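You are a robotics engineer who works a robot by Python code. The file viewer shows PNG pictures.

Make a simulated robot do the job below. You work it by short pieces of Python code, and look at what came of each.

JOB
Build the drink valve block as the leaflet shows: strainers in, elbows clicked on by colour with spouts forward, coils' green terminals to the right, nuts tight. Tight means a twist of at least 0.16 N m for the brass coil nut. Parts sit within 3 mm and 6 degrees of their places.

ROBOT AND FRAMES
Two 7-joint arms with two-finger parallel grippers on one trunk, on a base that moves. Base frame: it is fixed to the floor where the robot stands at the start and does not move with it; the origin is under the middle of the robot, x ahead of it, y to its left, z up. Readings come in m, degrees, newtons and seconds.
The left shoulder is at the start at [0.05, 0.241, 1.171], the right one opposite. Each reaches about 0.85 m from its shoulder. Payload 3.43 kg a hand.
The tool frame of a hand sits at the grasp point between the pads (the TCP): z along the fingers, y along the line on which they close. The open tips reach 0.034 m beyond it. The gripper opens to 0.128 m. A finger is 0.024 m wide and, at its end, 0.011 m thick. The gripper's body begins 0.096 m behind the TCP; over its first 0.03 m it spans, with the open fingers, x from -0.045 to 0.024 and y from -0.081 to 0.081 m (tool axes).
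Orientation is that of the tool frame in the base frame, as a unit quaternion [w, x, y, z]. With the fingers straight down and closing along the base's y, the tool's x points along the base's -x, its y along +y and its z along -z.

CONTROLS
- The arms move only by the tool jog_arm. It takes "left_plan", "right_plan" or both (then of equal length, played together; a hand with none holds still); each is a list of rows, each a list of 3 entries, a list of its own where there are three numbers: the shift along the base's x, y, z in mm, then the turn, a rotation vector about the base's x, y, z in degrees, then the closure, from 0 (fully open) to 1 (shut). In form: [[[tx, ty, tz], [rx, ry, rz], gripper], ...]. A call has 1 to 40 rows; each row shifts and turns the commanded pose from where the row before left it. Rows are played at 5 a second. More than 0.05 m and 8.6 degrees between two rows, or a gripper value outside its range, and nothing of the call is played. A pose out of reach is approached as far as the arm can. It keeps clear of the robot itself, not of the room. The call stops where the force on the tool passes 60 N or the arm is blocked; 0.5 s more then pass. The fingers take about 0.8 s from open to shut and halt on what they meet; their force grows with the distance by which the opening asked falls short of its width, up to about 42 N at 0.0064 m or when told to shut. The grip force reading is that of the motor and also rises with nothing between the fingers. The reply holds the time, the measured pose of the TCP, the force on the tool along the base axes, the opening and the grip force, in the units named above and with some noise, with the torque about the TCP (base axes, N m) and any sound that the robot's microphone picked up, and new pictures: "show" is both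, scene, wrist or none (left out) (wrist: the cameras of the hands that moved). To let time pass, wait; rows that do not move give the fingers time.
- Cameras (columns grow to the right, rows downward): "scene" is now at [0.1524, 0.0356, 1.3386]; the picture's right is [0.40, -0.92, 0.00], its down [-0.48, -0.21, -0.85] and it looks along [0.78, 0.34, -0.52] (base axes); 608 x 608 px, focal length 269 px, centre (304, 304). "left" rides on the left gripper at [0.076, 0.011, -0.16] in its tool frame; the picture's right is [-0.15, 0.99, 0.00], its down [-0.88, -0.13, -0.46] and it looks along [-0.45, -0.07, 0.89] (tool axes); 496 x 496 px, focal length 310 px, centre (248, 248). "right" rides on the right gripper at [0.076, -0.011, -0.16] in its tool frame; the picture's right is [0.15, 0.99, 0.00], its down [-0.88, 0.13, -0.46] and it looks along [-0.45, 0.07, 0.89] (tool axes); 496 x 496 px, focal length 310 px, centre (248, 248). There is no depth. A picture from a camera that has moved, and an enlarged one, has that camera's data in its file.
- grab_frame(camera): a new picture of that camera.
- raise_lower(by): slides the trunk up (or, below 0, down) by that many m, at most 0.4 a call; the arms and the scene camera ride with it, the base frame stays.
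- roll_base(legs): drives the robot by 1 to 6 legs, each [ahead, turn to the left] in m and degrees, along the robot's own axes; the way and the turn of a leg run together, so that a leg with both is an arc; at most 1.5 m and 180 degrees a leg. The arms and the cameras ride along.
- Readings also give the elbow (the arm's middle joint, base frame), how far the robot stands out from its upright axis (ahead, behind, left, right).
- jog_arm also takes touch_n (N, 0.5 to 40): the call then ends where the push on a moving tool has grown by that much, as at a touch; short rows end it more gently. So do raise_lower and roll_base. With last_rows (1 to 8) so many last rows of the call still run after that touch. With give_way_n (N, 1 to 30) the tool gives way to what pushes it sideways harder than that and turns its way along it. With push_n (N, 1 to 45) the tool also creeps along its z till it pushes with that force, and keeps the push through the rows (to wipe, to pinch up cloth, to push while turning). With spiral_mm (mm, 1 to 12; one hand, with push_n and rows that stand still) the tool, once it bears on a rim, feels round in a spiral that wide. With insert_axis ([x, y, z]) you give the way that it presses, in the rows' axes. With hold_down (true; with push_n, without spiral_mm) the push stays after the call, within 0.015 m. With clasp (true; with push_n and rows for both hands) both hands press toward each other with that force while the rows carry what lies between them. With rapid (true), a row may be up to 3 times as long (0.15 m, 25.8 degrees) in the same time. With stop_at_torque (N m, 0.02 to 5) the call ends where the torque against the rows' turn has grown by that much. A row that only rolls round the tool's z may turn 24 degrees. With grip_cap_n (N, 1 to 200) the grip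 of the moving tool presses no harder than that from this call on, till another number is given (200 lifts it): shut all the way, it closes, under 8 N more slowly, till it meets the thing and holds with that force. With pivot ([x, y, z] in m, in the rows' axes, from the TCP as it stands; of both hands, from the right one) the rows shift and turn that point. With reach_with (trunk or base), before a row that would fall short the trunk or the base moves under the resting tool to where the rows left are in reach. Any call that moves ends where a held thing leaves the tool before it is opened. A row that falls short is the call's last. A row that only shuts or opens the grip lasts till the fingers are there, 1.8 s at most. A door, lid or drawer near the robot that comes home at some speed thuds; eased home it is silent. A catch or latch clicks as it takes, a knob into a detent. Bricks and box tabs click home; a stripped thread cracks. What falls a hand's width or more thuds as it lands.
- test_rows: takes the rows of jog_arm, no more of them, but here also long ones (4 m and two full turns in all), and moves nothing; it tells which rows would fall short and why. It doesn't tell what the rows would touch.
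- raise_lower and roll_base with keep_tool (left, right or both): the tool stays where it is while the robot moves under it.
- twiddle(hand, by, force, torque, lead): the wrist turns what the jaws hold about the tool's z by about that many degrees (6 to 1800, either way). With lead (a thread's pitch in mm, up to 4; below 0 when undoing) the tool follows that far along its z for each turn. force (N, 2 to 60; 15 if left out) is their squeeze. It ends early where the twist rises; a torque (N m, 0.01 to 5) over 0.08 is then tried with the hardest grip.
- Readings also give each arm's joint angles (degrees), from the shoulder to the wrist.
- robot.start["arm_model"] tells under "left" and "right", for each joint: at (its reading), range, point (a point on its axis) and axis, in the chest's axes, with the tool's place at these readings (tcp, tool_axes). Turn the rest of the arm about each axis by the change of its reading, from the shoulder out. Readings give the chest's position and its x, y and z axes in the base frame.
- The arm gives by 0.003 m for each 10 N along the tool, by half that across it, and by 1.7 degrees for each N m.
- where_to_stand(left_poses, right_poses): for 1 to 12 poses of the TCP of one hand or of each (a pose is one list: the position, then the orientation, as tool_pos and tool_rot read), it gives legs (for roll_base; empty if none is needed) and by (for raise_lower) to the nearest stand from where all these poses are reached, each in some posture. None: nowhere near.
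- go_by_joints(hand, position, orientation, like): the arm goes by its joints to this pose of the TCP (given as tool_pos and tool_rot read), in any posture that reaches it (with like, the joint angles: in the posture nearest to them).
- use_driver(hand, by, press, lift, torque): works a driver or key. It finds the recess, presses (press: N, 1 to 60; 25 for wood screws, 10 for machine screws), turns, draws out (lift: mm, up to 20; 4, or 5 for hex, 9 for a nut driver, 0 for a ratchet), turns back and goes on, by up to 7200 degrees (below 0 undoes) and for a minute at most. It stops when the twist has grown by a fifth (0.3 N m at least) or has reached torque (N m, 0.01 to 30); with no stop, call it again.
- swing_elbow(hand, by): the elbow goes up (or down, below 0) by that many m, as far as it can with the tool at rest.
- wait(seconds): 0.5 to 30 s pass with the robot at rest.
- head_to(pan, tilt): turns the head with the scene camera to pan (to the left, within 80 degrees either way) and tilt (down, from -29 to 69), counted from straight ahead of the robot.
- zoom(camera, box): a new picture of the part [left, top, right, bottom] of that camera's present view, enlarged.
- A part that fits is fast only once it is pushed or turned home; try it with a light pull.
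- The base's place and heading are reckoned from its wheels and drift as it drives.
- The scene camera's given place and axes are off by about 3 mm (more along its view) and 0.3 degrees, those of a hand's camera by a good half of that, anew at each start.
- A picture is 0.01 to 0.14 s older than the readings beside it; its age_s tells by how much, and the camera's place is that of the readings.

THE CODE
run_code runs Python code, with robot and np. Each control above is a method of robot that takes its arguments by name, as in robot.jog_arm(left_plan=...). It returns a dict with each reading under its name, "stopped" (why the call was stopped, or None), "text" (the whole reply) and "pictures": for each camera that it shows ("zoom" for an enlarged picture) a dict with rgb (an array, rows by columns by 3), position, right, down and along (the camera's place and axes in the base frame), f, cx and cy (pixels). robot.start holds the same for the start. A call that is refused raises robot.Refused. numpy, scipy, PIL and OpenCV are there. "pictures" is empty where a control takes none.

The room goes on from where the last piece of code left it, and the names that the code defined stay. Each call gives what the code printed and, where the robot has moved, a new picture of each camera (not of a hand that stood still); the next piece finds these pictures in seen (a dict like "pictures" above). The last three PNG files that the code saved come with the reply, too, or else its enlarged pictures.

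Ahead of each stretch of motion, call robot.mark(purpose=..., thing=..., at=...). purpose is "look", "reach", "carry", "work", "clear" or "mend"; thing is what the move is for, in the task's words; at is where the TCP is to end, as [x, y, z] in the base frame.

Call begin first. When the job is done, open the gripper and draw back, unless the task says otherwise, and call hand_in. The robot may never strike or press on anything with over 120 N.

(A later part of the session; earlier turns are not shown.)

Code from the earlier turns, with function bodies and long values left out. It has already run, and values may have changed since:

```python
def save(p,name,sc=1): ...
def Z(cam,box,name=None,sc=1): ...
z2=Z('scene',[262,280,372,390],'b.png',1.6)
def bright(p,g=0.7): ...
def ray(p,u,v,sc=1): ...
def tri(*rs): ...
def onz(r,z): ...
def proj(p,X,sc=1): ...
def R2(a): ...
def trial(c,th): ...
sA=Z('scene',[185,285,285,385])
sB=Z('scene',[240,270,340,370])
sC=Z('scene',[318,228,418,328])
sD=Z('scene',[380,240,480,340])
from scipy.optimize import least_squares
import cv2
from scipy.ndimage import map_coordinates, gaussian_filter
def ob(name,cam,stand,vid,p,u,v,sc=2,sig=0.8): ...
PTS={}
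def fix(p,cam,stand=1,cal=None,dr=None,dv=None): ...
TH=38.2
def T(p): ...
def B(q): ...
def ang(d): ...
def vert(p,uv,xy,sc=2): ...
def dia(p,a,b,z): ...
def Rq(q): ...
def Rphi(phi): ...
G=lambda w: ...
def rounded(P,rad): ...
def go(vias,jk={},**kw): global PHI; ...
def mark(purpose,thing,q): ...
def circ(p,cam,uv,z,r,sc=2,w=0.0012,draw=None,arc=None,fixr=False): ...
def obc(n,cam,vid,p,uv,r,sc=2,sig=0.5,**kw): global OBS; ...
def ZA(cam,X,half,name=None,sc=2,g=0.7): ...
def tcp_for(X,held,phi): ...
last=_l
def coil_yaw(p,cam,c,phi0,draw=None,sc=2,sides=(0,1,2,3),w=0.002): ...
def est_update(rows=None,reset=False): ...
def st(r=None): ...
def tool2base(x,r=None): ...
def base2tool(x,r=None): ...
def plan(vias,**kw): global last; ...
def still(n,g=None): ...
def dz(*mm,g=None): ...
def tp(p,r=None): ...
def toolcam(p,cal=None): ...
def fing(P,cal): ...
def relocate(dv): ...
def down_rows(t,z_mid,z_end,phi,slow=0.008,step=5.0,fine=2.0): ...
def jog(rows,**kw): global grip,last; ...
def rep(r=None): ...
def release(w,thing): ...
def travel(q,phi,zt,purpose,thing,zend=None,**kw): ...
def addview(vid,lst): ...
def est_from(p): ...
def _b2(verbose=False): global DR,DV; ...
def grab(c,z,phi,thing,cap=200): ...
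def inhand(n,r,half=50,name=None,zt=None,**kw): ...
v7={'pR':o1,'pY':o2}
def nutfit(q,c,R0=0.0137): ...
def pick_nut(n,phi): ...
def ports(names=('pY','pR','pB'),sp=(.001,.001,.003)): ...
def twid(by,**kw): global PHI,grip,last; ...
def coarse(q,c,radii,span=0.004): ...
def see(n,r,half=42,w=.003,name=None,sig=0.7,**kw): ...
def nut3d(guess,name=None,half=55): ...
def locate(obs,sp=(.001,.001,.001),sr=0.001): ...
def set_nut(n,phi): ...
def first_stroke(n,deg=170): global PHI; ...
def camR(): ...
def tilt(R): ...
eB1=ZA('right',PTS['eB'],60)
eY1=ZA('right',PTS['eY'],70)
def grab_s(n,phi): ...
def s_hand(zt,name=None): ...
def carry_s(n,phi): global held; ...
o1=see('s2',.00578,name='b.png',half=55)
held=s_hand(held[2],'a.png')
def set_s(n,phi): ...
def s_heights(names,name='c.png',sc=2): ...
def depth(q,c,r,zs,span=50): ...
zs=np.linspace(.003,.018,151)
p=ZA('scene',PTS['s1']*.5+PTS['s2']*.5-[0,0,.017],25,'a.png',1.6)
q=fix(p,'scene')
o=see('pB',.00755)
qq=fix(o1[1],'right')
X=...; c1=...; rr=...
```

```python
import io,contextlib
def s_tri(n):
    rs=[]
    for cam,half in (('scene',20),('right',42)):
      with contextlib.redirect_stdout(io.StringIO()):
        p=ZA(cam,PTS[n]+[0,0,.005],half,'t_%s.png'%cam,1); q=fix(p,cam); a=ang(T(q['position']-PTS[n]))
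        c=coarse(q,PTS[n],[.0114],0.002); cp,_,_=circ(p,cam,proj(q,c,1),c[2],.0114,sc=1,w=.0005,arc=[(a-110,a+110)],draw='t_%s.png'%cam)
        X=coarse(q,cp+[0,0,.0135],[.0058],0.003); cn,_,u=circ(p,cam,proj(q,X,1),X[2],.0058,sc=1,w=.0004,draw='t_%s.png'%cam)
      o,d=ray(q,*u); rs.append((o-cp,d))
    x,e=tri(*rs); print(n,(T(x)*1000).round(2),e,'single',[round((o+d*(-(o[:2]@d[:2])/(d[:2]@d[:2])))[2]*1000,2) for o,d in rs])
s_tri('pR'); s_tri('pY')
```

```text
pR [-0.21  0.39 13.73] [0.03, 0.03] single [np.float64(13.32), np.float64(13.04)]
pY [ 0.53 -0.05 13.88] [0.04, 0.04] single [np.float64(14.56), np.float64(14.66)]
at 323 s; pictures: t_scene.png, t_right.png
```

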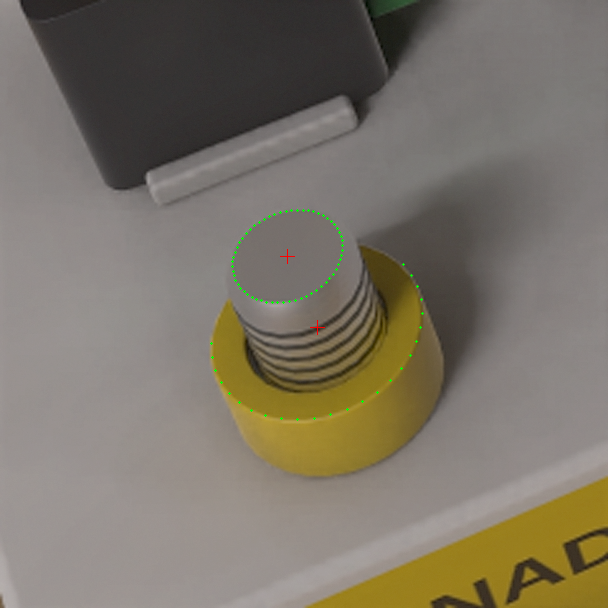

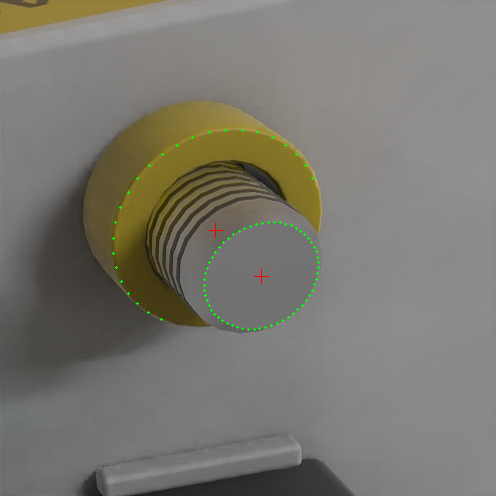

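```python
c=T(PTS['s3'])
travel([c[0],c[1],0.962],150,1.008,'reach','strainer',0.937,rad=0.03,rs=(0.025,0.005),acc=0.008)
o1=see('s3',.00578,half=55); print(c)
PTS['h1']=np.r_[PTS['s1'][:2],0.896]
locate([o1,see('h1',.00778,sig=1.5)],sp=(.002,.002,.001),sr=0.001)
grab_s('s3',150)
assert abs(last['right_opening']-0.0126)<0.001
held=s_hand(st()[0][2]-PTS['s1'][2]); t=tcp_for(PTS['pB'],held,150)
travel([t[0],t[1],0.981],150,1.008,'carry','strainer',0.963,v=0.034,acc=0.005,rs=(0.03,0.004),rad=0.04)
locate([see('pB',.00755),see('NR',.0043,sig=1.5)])
held=s_hand(held[2],'a.png'); print(T(tool2base(held)),T(PTS['pB']),tilt(camR()))
```

```text
t 326.4 tcp [ 0.6203 -0.2789  0.9614] phi 150.2 tilt [ 0.13 -0.22] F [-0.5  0.5 -0.1] M [ 0.053 -0.029  0.   ] open 0.0268 gf 0.0 j7 -120.2 elb [ 0.351 -0.41   1.177]
  innov [-1.  -0.  -0.6] [-0.1  -0.24  0.18]
  circ [ 0.622  -0.2794  0.9136] d 11.57 inl 0.98 px [491.1 500.3]
[ 0.6212 -0.2789  0.9136]
  circ [ 0.6188 -0.1993  0.896 ] d 15.59 inl 0.90 px [484.9 498. ]
  res [ 0.  -0.1 -0.   0.2 -0.4 -0.  -0.3 -0.   0.1 -0.1]
  reloc [-0.65  0.41 -0.34] [-0.  0. -0.]
t 327.6 tcp [ 0.6216 -0.2793  0.9376] phi 150.2 tilt [ 0.13 -0.22] F [-0.1  1.1 -0.1] M [-0.034 -0.011  0.   ] open 0.0268 gf 0.1 j7 -120.3 elb [ 0.351 -0.41   1.177]
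  innov [ 0.4 -0.4  0.5] [-0.1  -0.24  0.18]
t 329.1 tcp [ 0.6216 -0.2792  0.9374] phi 150.2 tilt [ 0.13 -0.22] F [-0.5  0.4  0.6] M [-0.022  0.005  0.01 ] open 0.013 gf 20.3 j7 -120.3 elb [ 0.351 -0.41   1.177]
  > right_mean force: [-0.12, 0.01, -0.09]
  innov [ 0.3 -0.3  0.3] [-0.09 -0.22  0.16]
  circ [ 0.6214 -0.279   0.9136] d 11.54 inl 0.86 px [466.7 474.4]
  held [-0.15 -0.03 23.54]
t 332.6 tcp [ 0.6787 -0.0447  0.9823] phi 150.1 tilt [0.16 0.03] F [-0.5 -0.3 -0.4] M [-0.036  0.003 -0.02 ] open 0.013 gf 20.0 j7 -79.4 elb [ 0.562 -0.317  1.167]
  innov [-2.  -1.   1.3] [ 0.12 -0.11  0.06]
  circ [ 0.6814 -0.0434  0.9253] d 14.62 inl 0.81 px [477.8 477.2]
  circ [0.7335 0.0361 0.963 ] d 8.63 inl 0.94 px [472.7 476.1]
  res [-0.2  0.2  0.3 -0.4 -0.3 -0.6  0.3 -0.2 -0.1  0.2]
  reloc [-0.6  -0.29  0.3 ] [-0.01 -0.    0.01]
  circ [ 0.6801 -0.0442  0.9579] d 11.52 inl 0.90 px [466.7 485.1]
  held [-0.14 -0.03 23.54]
[ 0.6801 -0.0442  0.9579] [ 0.6809 -0.0438  0.9253] [0.04 0.14]
at 333 s; pictures: scene, right, a.png
```

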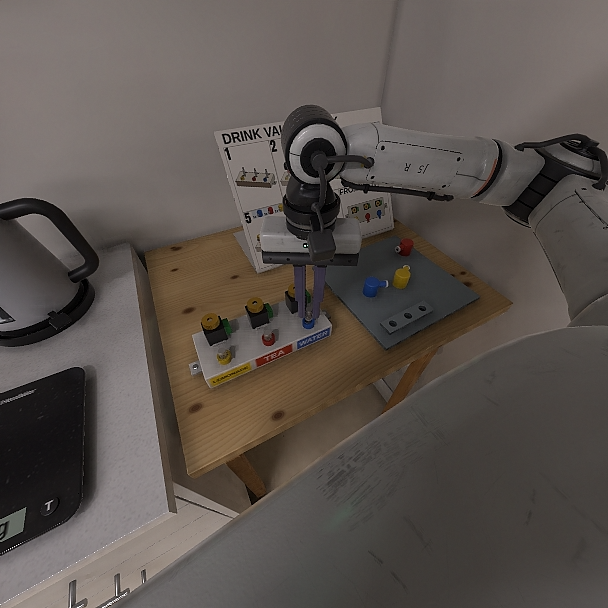

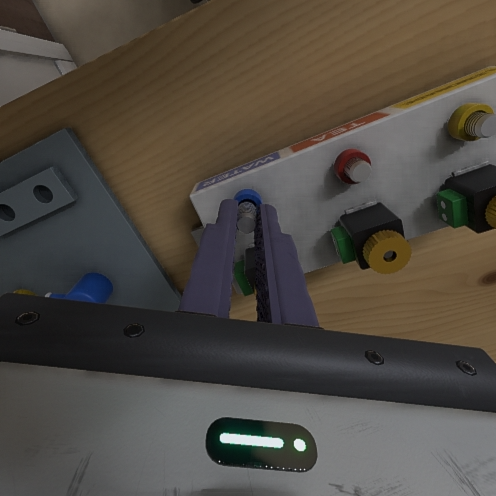

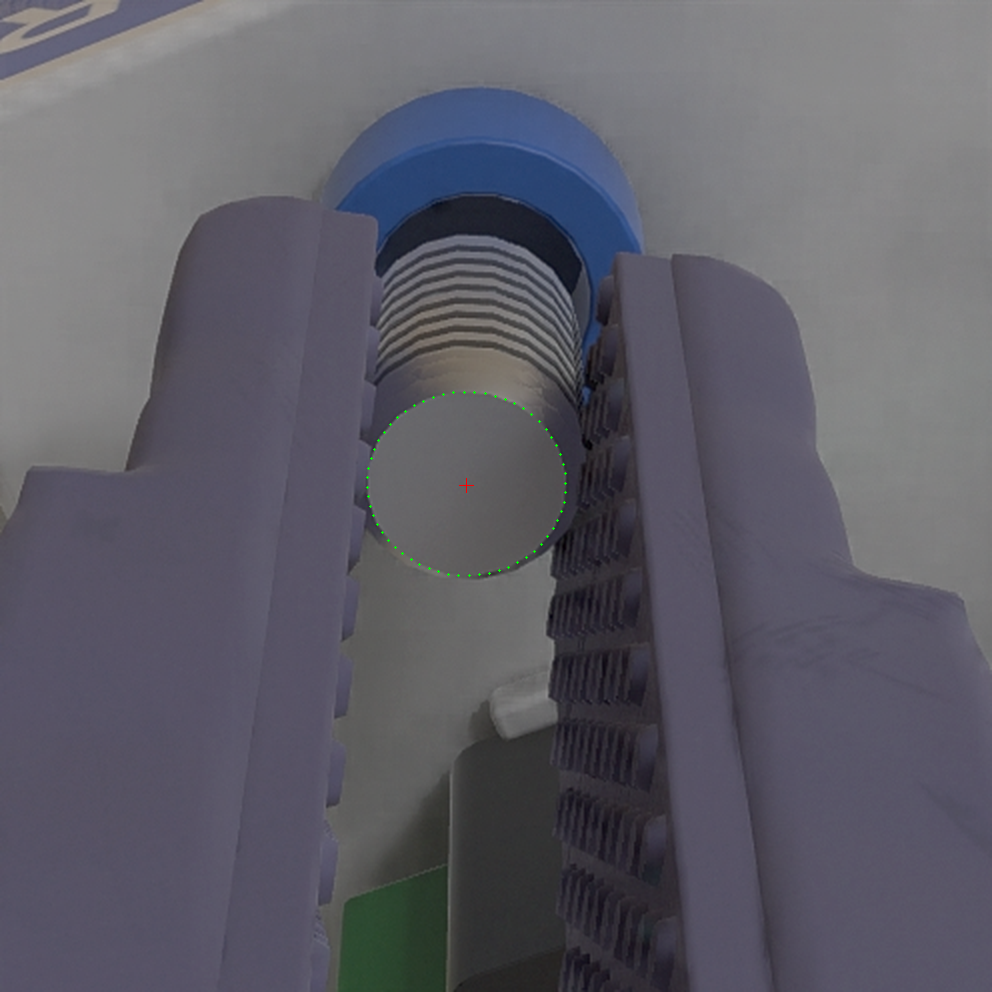

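```python
set_s('pB',150)
save(bright(eB1),'a.png',1.6); save(bright(eY1),'b.png',1.6)
```

```text
t 335.7 tcp [ 0.6813 -0.0449  0.9649] phi 150.1 tilt [0.16 0.03] F [-0.6  0.4 -0.2] M [ 0.008 -0.006  0.   ] open 0.013 gf 20.4 j7 -79.8 elb [ 0.562 -0.317  1.158]
  > stopped in row 12 (right hand): the force on the tool changed by as much as was asked; the commanded pose now lies on the row's line, as far along as the tool got
  circ [ 0.681  -0.0439  0.9414] d 11.68 inl 0.79 px [477.2 498.3]
  held [-0.26 -0.05 23.54]
top [ 0.681  -0.0439  0.9414] [ 0.6809 -0.0438  0.9253]
at 336 s; pictures: scene, right, c.png, a.png, b.png
```

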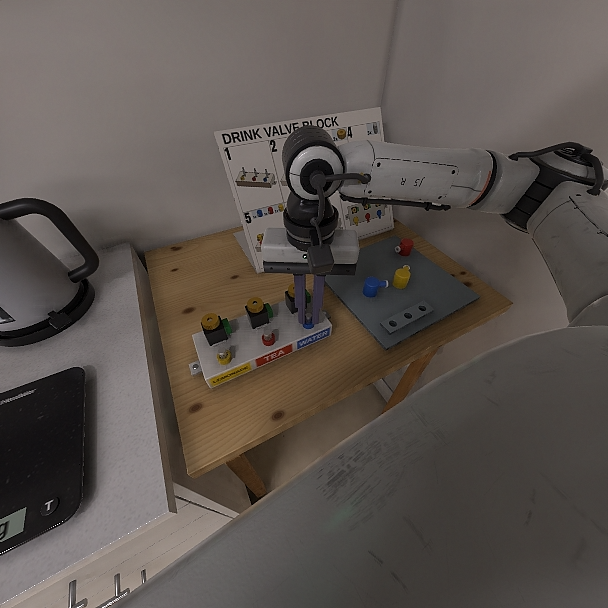

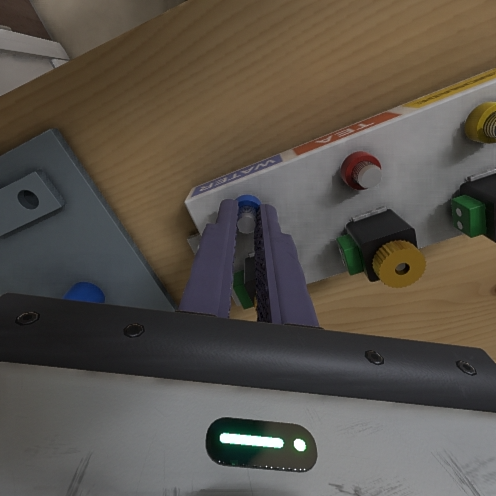

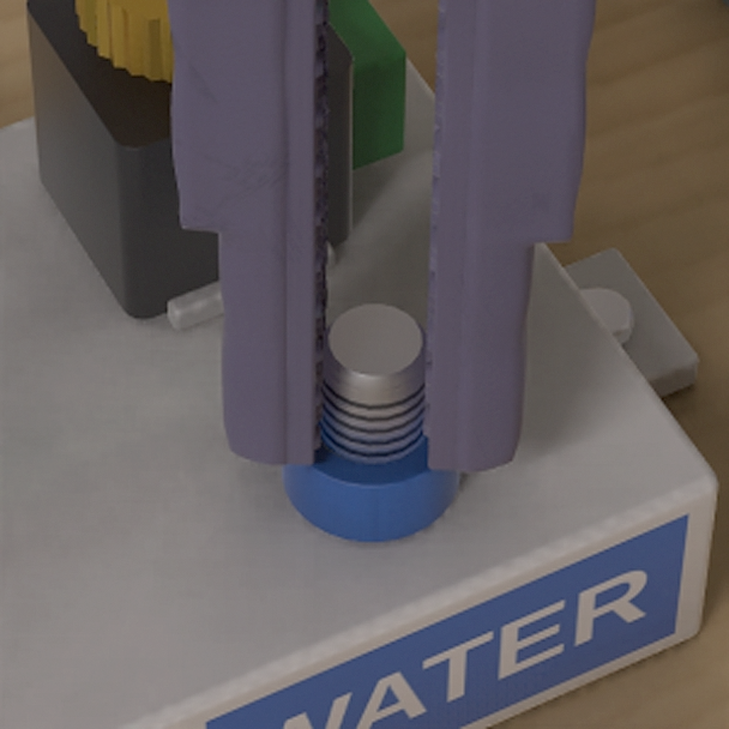

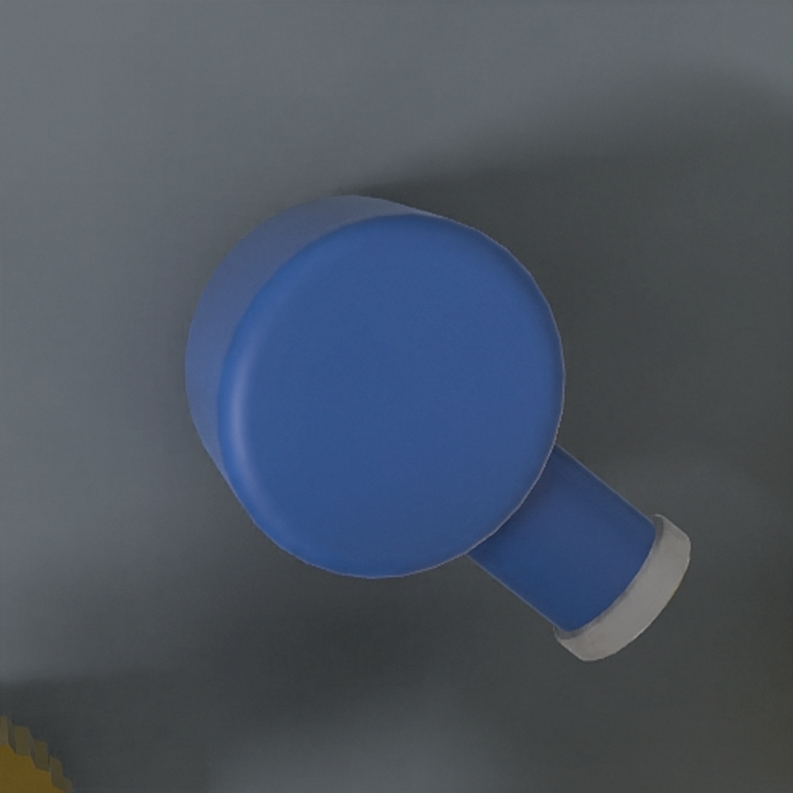

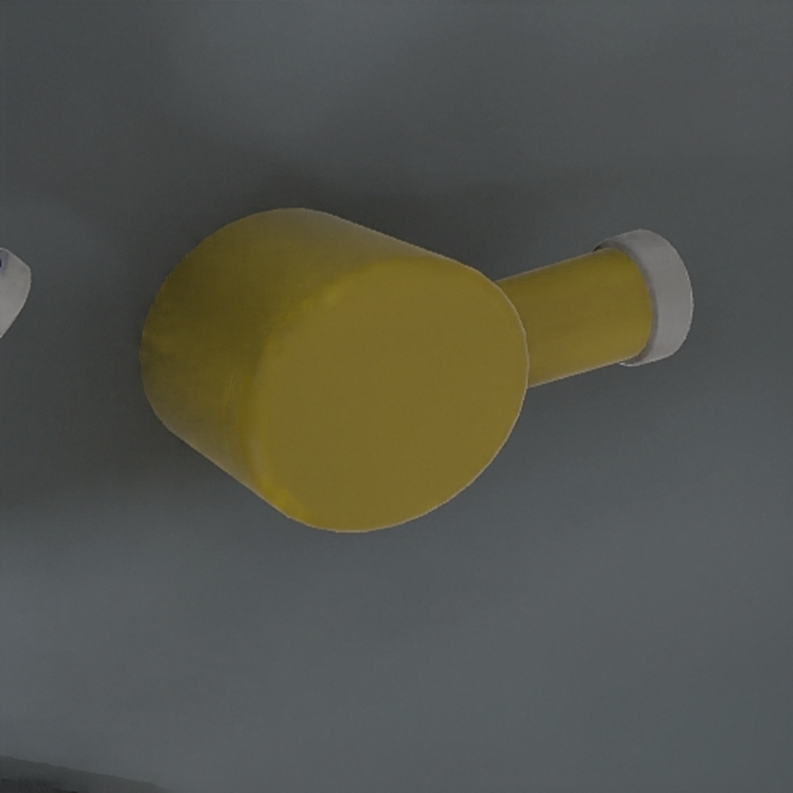

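```python
release(0.027,'strainer')
s_tri('pB')
from scipy.spatial import ConvexHull
ZTR=0.8886
def elbow_pts(x,sh):
    cx,cy,z0,hd=x; R,H,fl,rs,hs,rc,L0,L1=sh; a=np.linspace(0,2*np.pi,96,endpoint=False); e=np.stack([np.cos(a),np.sin(a),0*a],1); up=np.array([0,0,1.]); c=np.array([cx,cy,z0])
    body=np.vstack([c+e*R]+[c+e*(R-fl+fl*np.cos(t))+up*(H-fl+fl*np.sin(t)) for t in np.linspace(0,np.pi/2,7)])
    d=np.array([np.cos(hd),np.sin(hd),0]); s=np.array([-d[1],d[0],0]); ring=np.cos(a)[:,None]*s+np.sin(a)[:,None]*up
    sp=np.vstack([c+up*hs+d*L+ring*rs for L in(R-.001,L0)]); col=np.vstack([c+up*hs+d*L+ring*rc for L in(L0,L1)])
    return [body,sp,col]
def sil(q,parts,occ=None,step=4):
    U=[proj(q,P) for P in parts]; Hs=[ConvexHull(u) for u in U]; out=[]
    for k,(u,h) in enumerate(zip(U,Hs)):
        v=h.vertices; cl=np.r_[0,np.cumsum(np.linalg.norm(u[np.roll(v,-1)]-u[v],axis=1))]
        for s in np.arange(0,cl[-1],step):
            m=np.searchsorted(cl,s,'right')-1; i,j=v[m],v[(m+1)%len(v)]; t=(s-cl[m])/(cl[m+1]-cl[m]); p=u[i]*(1-t)+u[j]*t; d=u[j]-u[i]; n=np.array([d[1],-d[0]])/np.linalg.norm(d)
            if any((hh.equations[:,:2]@p+hh.equations[:,2]).max()<4 for kk,hh in enumerate(Hs+(occ or [])) if kk!=k): continue
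            if min(p)<8 or max(p)>q['rgb'].shape[0]-8: continue
            out.append((k,i,j,t,p,n))
    return out
def edges(q,S_,w):
    im=gaussian_filter((np.asarray(q['rgb'],float)/255)**0.6,(0.8,0.8,0)); P=np.array([s[4] for s in S_]); N=np.array([s[5] for s in S_]); o=np.linspace(-w,w,int(8*w)+1)
    U=P[:,None]+N[:,None]*o[None,:,None]-.5
    I=np.stack([map_coordinates(im[...,k],[U[...,1],U[...,0]],order=1,mode='nearest') for k in range(3)],-1); I=I-0.5*I.mean(-1,keepdims=True)
    g=gaussian_filter(np.linalg.norm(np.gradient(I,axis=1),axis=-1),(0,2)); return P+N*o[g.argmax(1)][:,None],N
def fit_elbows(views,X,sh,free_shape=False,zsig=1e-5,ws=(14,6,3)):
    X=np.array(X,float); sh=np.array(sh,float); Z0=X[:,2].copy()
    for w in ws:
        D=[]
        for k,q,occ in views:
            S_=sil(q,elbow_pts(X[k],sh),occ); E,N=edges(q,S_,w); off=np.array([0,768,960])[[s[0] for s in S_]]
            D.append((k,q,off+[s[1] for s in S_],off+[s[2] for s in S_],np.array([s[3] for s in S_])[:,None],E,N))
        def f(y):
            XX=y[:X.size].reshape(-1,4); s2=y[X.size:] if free_shape else sh; r=[(XX[:,2]-Z0)/zsig*3]
            for k,q,i,j,t,E,N in D:
                u=proj(q,np.vstack(elbow_pts(XX[k],s2))); r.append(((u[i]*(1-t)+u[j]*t-E)*N).sum(1))
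            return np.concatenate(r)
        y0=np.r_[X.ravel(),sh if free_shape else []]; s=least_squares(f,y0,loss='cauchy',f_scale=max(0.7,w/5),x_scale=np.r_[np.tile([1e-3,1e-3,1e-3,.03],len(X)),[1e-3]*(8 if free_shape else 0)])
        X=s.x[:X.size].reshape(-1,4); sh=s.x[X.size:] if free_shape else sh
    print('  inl',np.mean(np.abs(s.fun)<1).round(2),len(s.fun))
    for x in X: print('  elbow',T(x[:3]),'heading %.1f'%((np.degrees(x[3])-TH+180)%360-180))
    return X,sh
def draw_e(q,x,sh,name,occ=None,sc=1.6):
    save(bright(q),name,sc); o=cv2.imread(name)
    for s in sil(q,elbow_pts(x,sh),occ): cv2.circle(o,(int(s[4][0]*sc),int(s[4][1]*sc)),1,(0,255,0),-1)
    cv2.imwrite(name,o)
qC=fix(sC,'scene',dv=DV['s1'])
X0=[[*PTS[n][:2],ZTR,np.radians(h+TH)] for n,h in (('eB',-117.3),('eY',-60),('eR',97))]
EX,SH=fit_elbows([(0,fix(eB1,'right'),None),(1,fix(eY1,'right'),None),(0,qC,None),(1,qC,None),(2,qC,None)],X0,[.0158,.032,.002,.0062,.024,.0073,.031,.0345],True,ws=(14,8,5,3))
print(SH*1000); draw_e(fix(eY1,'right'),EX[1],SH,'a.png'); draw_e(fix(eB1,'right'),EX[0],SH,'b.png')
```

```text
t 336.4 tcp [ 0.6812 -0.0449  0.963 ] phi 150.1 tilt [0.16 0.03] F [-0.4  0.4  0.2] M [ 0.022 -0.005  0.03 ] open 0.0269 gf 0.1 j7 -80.0 elb [ 0.562 -0.317  1.158]
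  > right_mean force: [-0.22, -0.06, -0.05]
  innov [ 0.5 -1.2 -1.9] [ 0.12 -0.11  0.06]
pB [ 0.67 -0.5  13.73] [0.02, 0.02] single [np.float64(14.74), np.float64(15.65)]
  inl 0.92 740
  elbow [ 0.7141 -0.216   0.8886] heading -111.9
  elbow [ 0.7051 -0.2924  0.8886] heading -58.8
  elbow [ 0.7893 -0.38    0.8886] heading 98.2
[16.0325 33.1998  3.3383  6.4676 23.0505  7.4797 30.4556 33.7404]
at 336 s; pictures: scene, right, t_right.png, a.png, b.png
```

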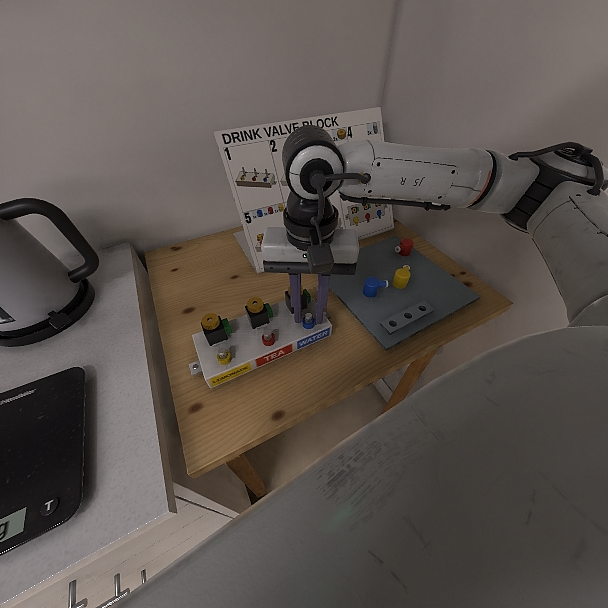

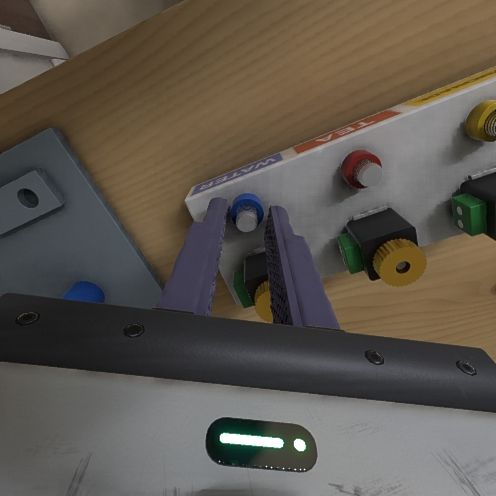

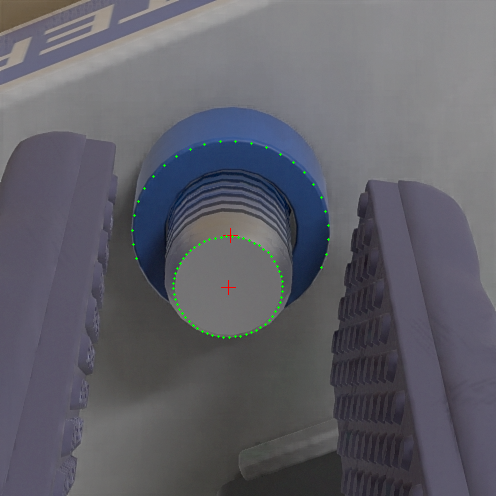

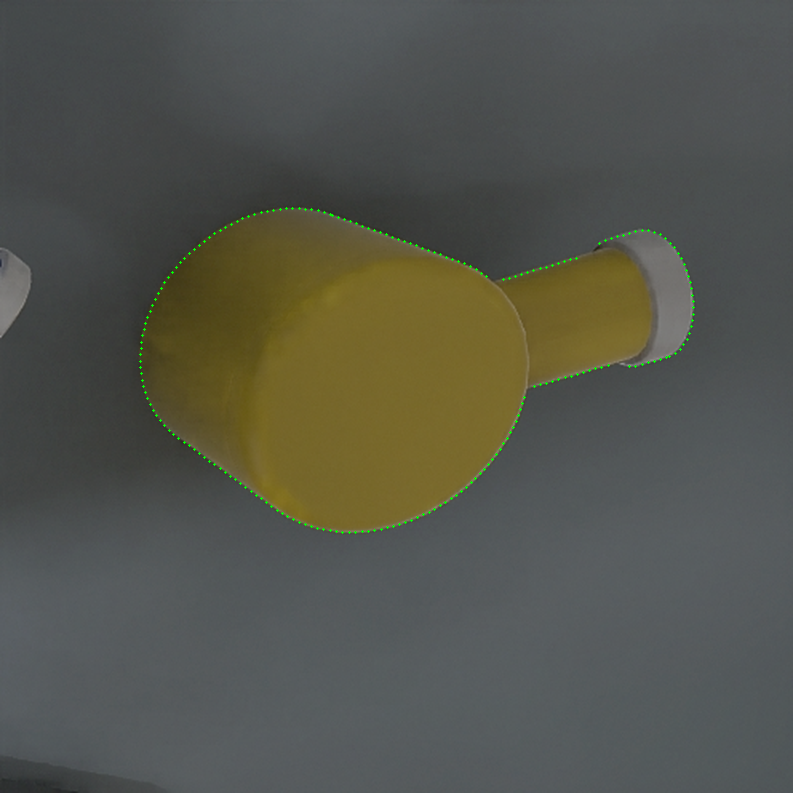

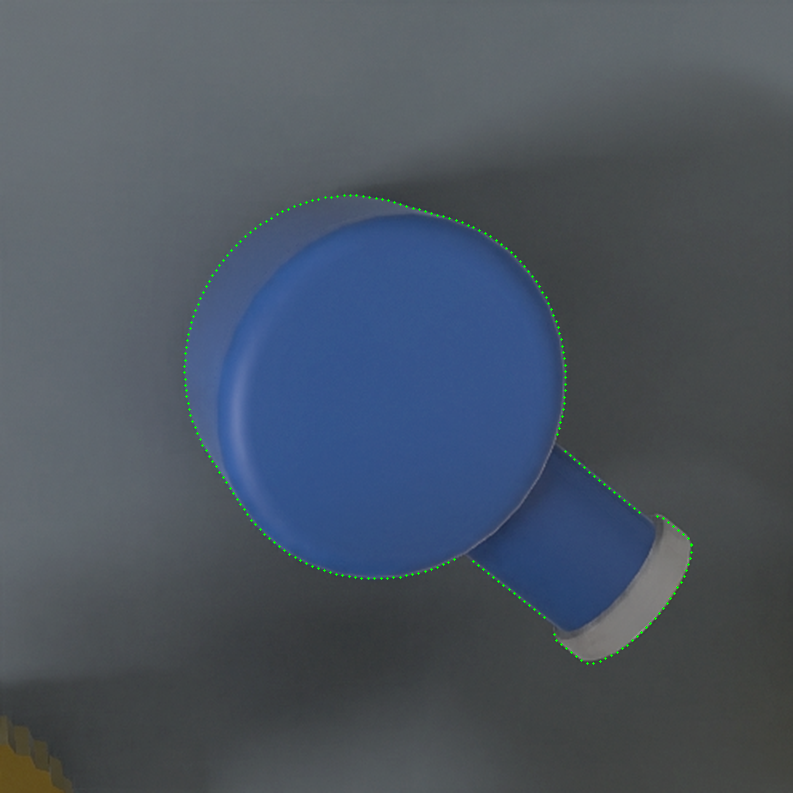

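```python
def e_see(x,name='a.png',zsig=1e-5,ws=(16,8,4,3),half=70):
    p=ZA('right',np.array(x[:3])+[0.005*np.cos(x[3]),0.005*np.sin(x[3]),0.022],half); q=fix(p,'right')
    X,_=fit_elbows([(0,q,None)],[x],SH,zsig=zsig,ws=ws)
    if name: draw_e(q,X[0],SH,name)
    return X[0]
locate([see('NR',.0043,sig=1.5),see('h1',.00778,sig=1.5)],sp=(.001,.001,.003))
c=T(EX[0][:3])
travel([c[0],c[1],0.97],68.1,1.012,'reach','blue elbow',0.9346,rad=0.03,rs=(0.025,0.005),acc=0.008,g=G(0.048),gs=(0.3,0.7))
x=e_see(EX[0],zsig=0.003); print(c)
```

```text
circ [0.7328 0.0372 0.963 ] d 8.73 inl 0.96 px [461.6 490.5]
  circ [ 0.617  -0.1984  0.896 ] d 15.56 inl 0.99 px [331.8 501.6]
  res [-0.1 -0.3 -0.   0.5  1.3 -0.2 -0.3 -0.2 -0.4  0.5]
  reloc [ 0.95 -0.97 -0.76] [-0.01 -0.02  0.03]
t 339.6 tcp [ 0.7142 -0.2166  0.9694] phi 68.1 tilt [0. 0.] F [-0.1  0.1  0.2] M [-0.036  0.003 -0.02 ] open 0.0478 gf 0.1 j7 -29.7 elb [ 0.467 -0.383  1.162]
  innov [ 0.1 -0.5 -0.6] [ 0.   -0.   -0.04]
  inl 0.89 168
  elbow [ 0.7146 -0.2183  0.8884] heading -111.6
[ 0.7141 -0.216   0.8886]
at 340 s; pictures: scene, right, a.png
```

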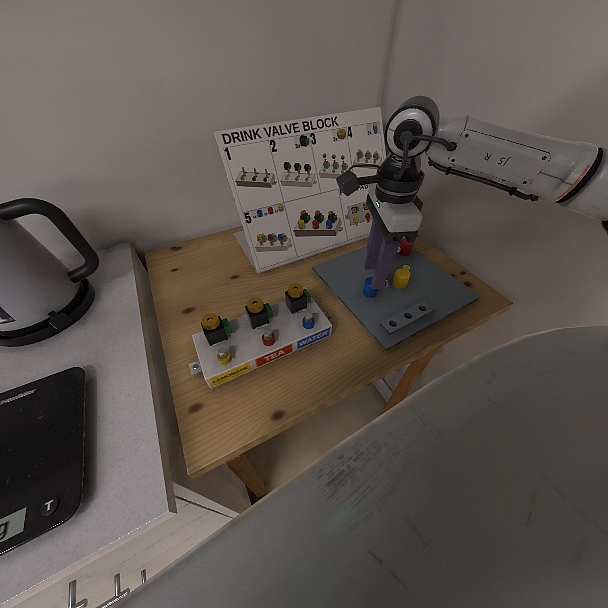

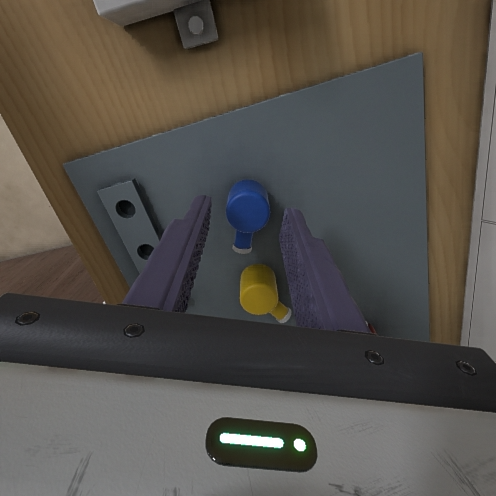

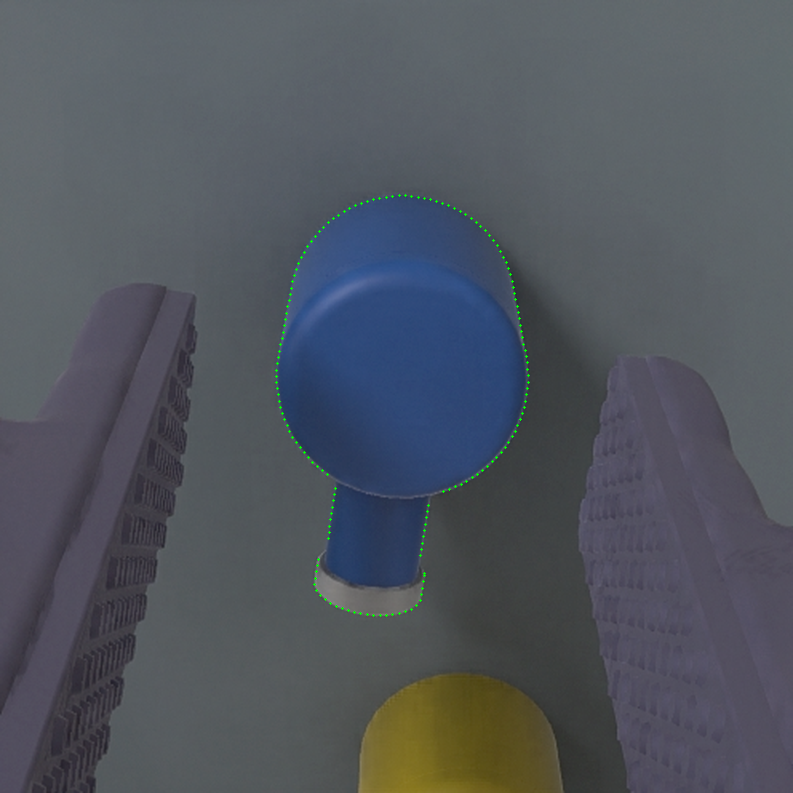

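```python
def e_tool(x):
    return base2tool(x[:3]),(np.degrees(x[3])-TH-st()[1]+180)%360-180
def e_world(h,rel): return np.r_[tool2base(h),np.radians(st()[1]+rel+TH)]
def pick_e(x,phi,thing):
    global held,rel
    c=T(x[:3]); grab(c,c[2]+0.046,phi,thing)
    x2=e_see(x,'b.png',zsig=0.0005); held,rel=e_tool(x2); print('held',held*1000,rel)
pick_e(x,68.4,'blue elbow')
assert abs(last['right_opening']-0.0312)<0.0015
phi=(180-rel+180)%360-180; t=tcp_for(PTS['pB'],held,phi); print(phi)
travel([t[0],t[1],0.992],phi,1.012,'carry','blue elbow',0.96,v=0.03,acc=0.006,rs=(0.04,0.004),rad=0.03)
locate([see('NB',.0043,sig=1,name='c.png'),see('NR',.0043,sig=1)],sp=(.002,.002,.002))
x=e_see(e_world(held,rel),zsig=0.0005); print(T(PTS['pB']),tilt(camR()),e_tool(x))
```

```text
t 340.7 tcp [ 0.715  -0.2187  0.9341] phi 68.1 tilt [0. 0.] F [0.5 0.1 0. ] M [ 0.03  -0.011  0.03 ] open 0.0478 gf 0.0 j7 -30.7 elb [ 0.466 -0.384  1.159]
  innov [ 0.4 -0.4 -0.3] [-0.   -0.   -0.34]
t 341.8 tcp [ 0.7148 -0.2188  0.9341] phi 68.1 tilt [0. 0.] F [ 0.1 -0.3  0.2] M [-0.006 -0.008  0.   ] open 0.031 gf 42.2 j7 -30.7 elb [ 0.465 -0.385  1.161]
  > right_mean force: [-0.08, 0.24, -0.05]
  innov [ 0.1 -0.5 -0.3] [-0.   -0.   -0.31]
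  inl 0.75 197
  elbow [ 0.7149 -0.2178  0.8882] heading -112.0
held [ 0.619   0.0726 46.1087] 179.67210740571636
0.3278925942836395
t 345.1 tcp [ 0.6793 -0.043   0.9929] phi 0.2 tilt [0.25 0.03] F [-0.5  0.3 -0.1] M [-0.02 -0.01  0.03] open 0.031 gf 42.1 j7 70.7 elb [ 0.563 -0.316  1.175]
  innov [-1.   0.7  0.9] [ 0.18 -0.18 -0.1 ]
  circ [ 0.733  -0.0446  0.963 ] d 8.61 inl 1.00 px [493.1 518.7]
  circ [0.7329 0.0353 0.963 ] d 8.55 inl 0.90 px [491. 511.]
  res [-0.1  0.8  0.1 -0.8 -0.2  0.2  0.1 -0.  -0.  -0.7]
  reloc [0.05 0.63 0.3 ] [-0.   -0.   -0.04]
  inl 0.8 197
  elbow [ 0.6809 -0.0431  0.9461] heading 179.8
[ 0.6809 -0.0438  0.9253] [0.33 0.09] (array([0.0006, 0.    , 0.0462]), np.float64(179.52516543905426))
at 345 s; pictures: scene, right, b.png, c.png, a.png
```

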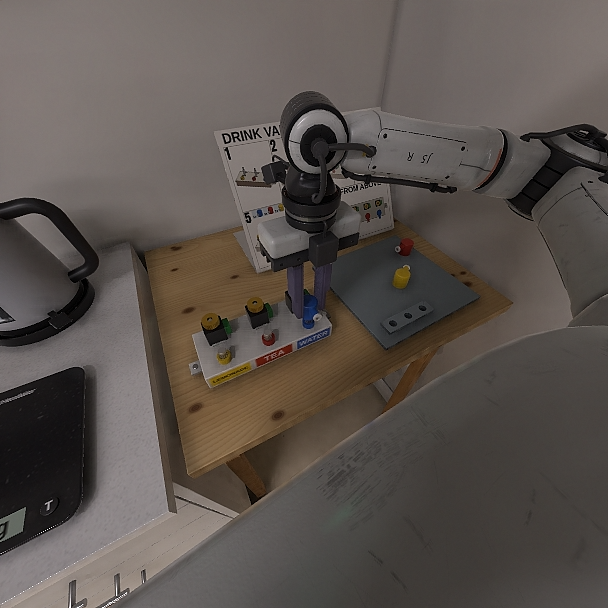

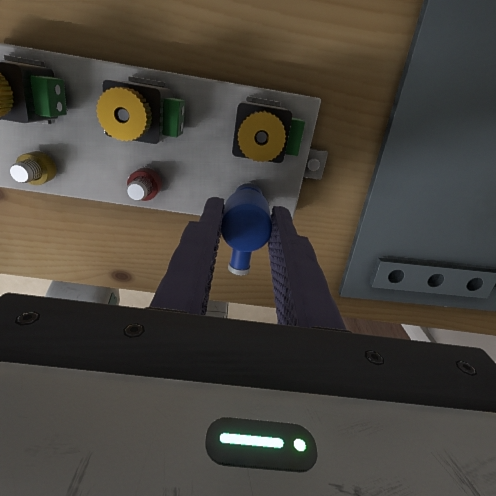

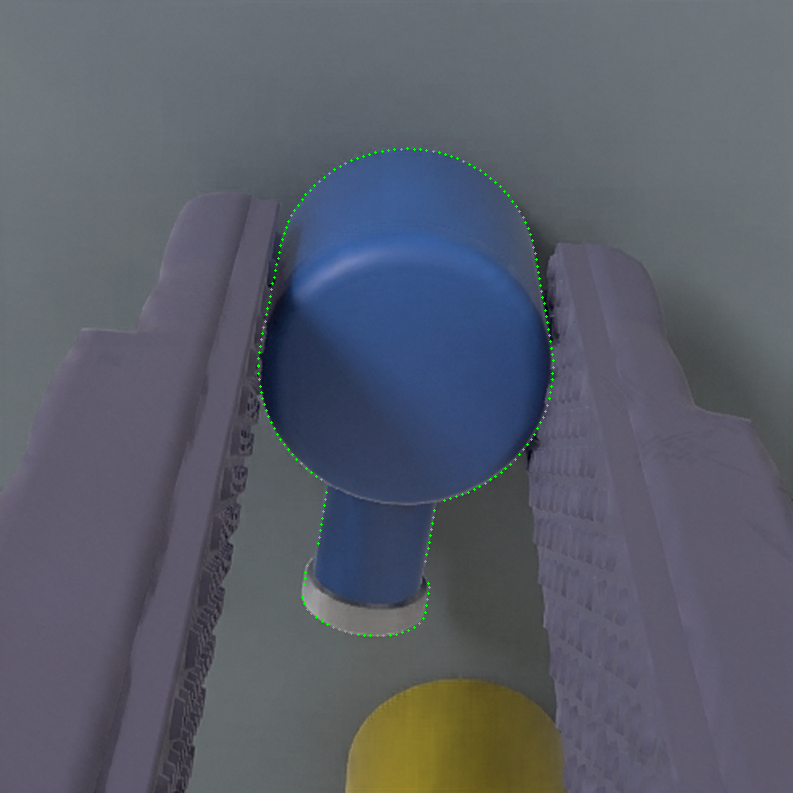

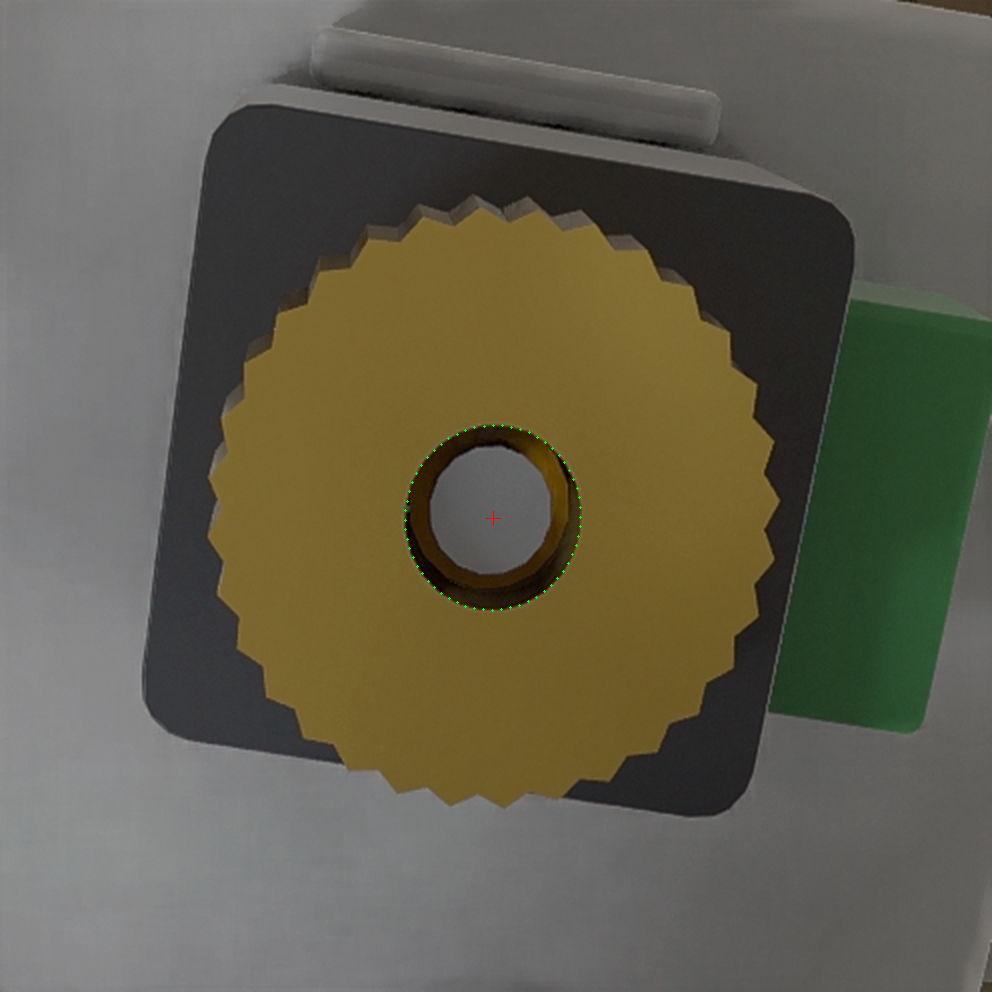

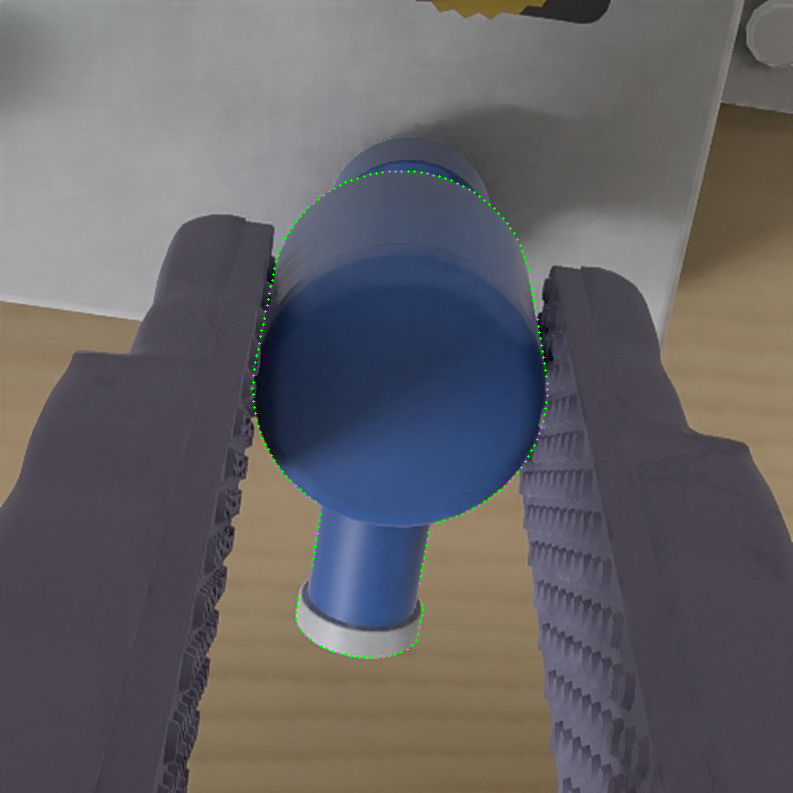

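```python
held,rel=e_tool(x)
def lower_e(n,thing):
    phi=(180-rel+180)%360-180; t=tcp_for(PTS[n],held,phi); zc=0.9138+held[2]
    mark('carry',thing,[t[0],t[1],zc])
    jog(down_rows(t,0.984,zc-0.001,phi,slow=0.016,fine=1.8),touch_n=5)
lower_e('pB','blue elbow')
locate([see('NB',.0043,sig=1),see('NR',.0043,sig=1)],sp=(.002,.002,.003))
x=e_see(e_world(held,rel),zsig=0.002); print(e_tool(x)); ZA('scene',PTS['pB']+[0,0,.01],25,'c.png',1.2);
```

```text
t 348.4 tcp [ 0.6799 -0.045   0.9607] phi 0.3 tilt [ 0.11 -0.04] F [-2.5  1.1 -1.8] M [-0.031  0.025 -0.01 ] open 0.031 gf 41.8 j7 70.3 elb [ 0.559 -0.321  1.16 ]
  > heard: snap
  > stopped in row 13 (right hand): the force on the tool changed by as much as was asked; the commanded pose now lies on the row's line, as far along as the tool got
  circ [ 0.733  -0.0436  0.963 ] d 8.65 inl 0.97 px [488.2 505.9]
  circ [0.7327 0.0367 0.963 ] d 8.65 inl 0.96 px [501.6 506.6]
  res [-0.3  1.5  0.3 -1.5  0.2 -0.1 -0.2 -0.2 -0.2 -1.6]
  reloc [ 0.04 -0.34 -0.51] [-0.01 -0.01 -0.09]
  inl 0.81 197
  elbow [ 0.6808 -0.0442  0.9138] heading 179.9
(array([0.0006, 0.0001, 0.0463]), np.float64(179.487214459229))
at 348 s; pictures: scene, right, a.png, c.png
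```

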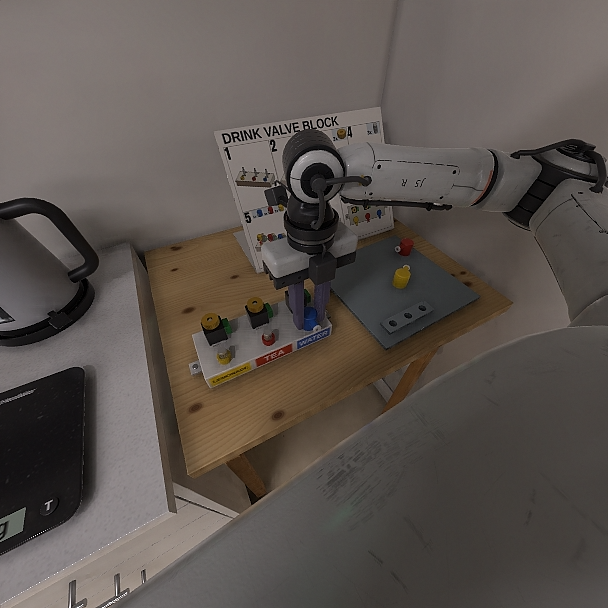

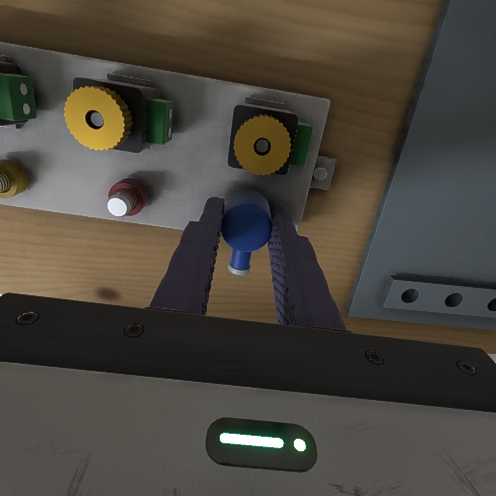

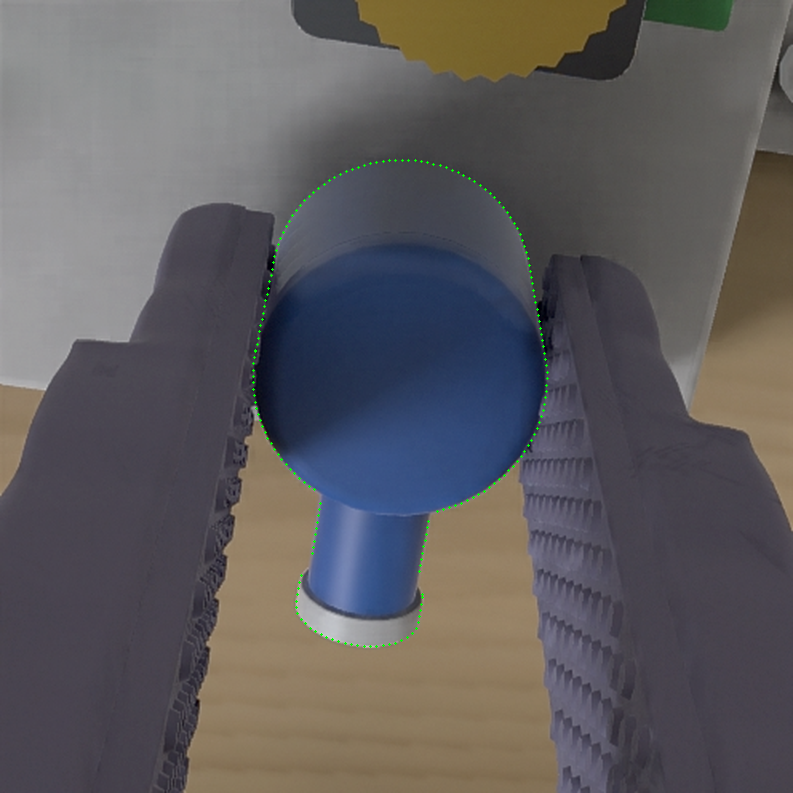

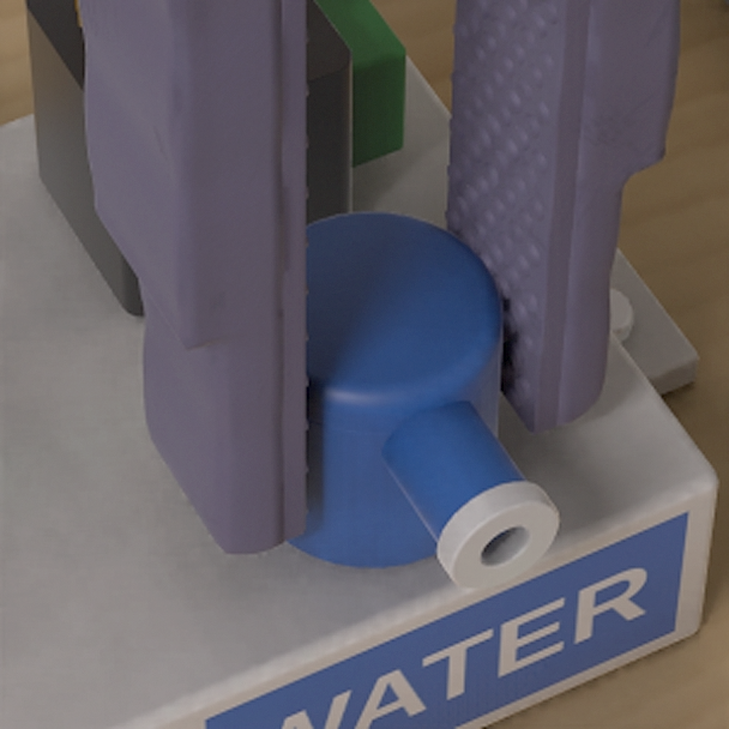

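```python
def tug(thing,mm=1.2):
    mark('work',thing,st()[0]+[0,0,mm/1000]); jog(dz(mm)+still(2))
tug('blue elbow')
locate([see('NB',.0043,sig=1),see('NR',.0043,sig=1)],sp=(.002,.002,.003))
x=e_see(e_world(held,rel),None,zsig=0.002)
```

```text
t 349.1 tcp [ 0.68   -0.045   0.9607] phi 0.3 tilt [0.15 0.07] F [-1.9  1.8 -6. ] M [-0.043 -0.055 -0.04 ] open 0.031 gf 42.0 j7 70.2 elb [ 0.559 -0.321  1.16 ]
  > right_mean force: [-2.41, -0.22, -4.38]
  innov [-0.3 -0.9 -0.7] [ 0.16 -0.06 -0.05]
  circ [ 0.7329 -0.0441  0.963 ] d 8.69 inl 0.94 px [488.2 506.5]
  circ [0.7327 0.0365 0.963 ] d 8.68 inl 0.95 px [501.6 506.5]
  res [-0.2  0.9  0.2 -0.8 -0.   0.  -0.4 -0.1 -0.1 -0.9]
  reloc [-0.02  0.08 -1.2 ] [-0.01 -0.01 -0.05]
  inl 0.82 197
  elbow [ 0.6808 -0.0441  0.9138] heading 179.8
at 349 s; pictures: scene, 521_zoom.png, 523_zoom.png, 525_zoom.png
```

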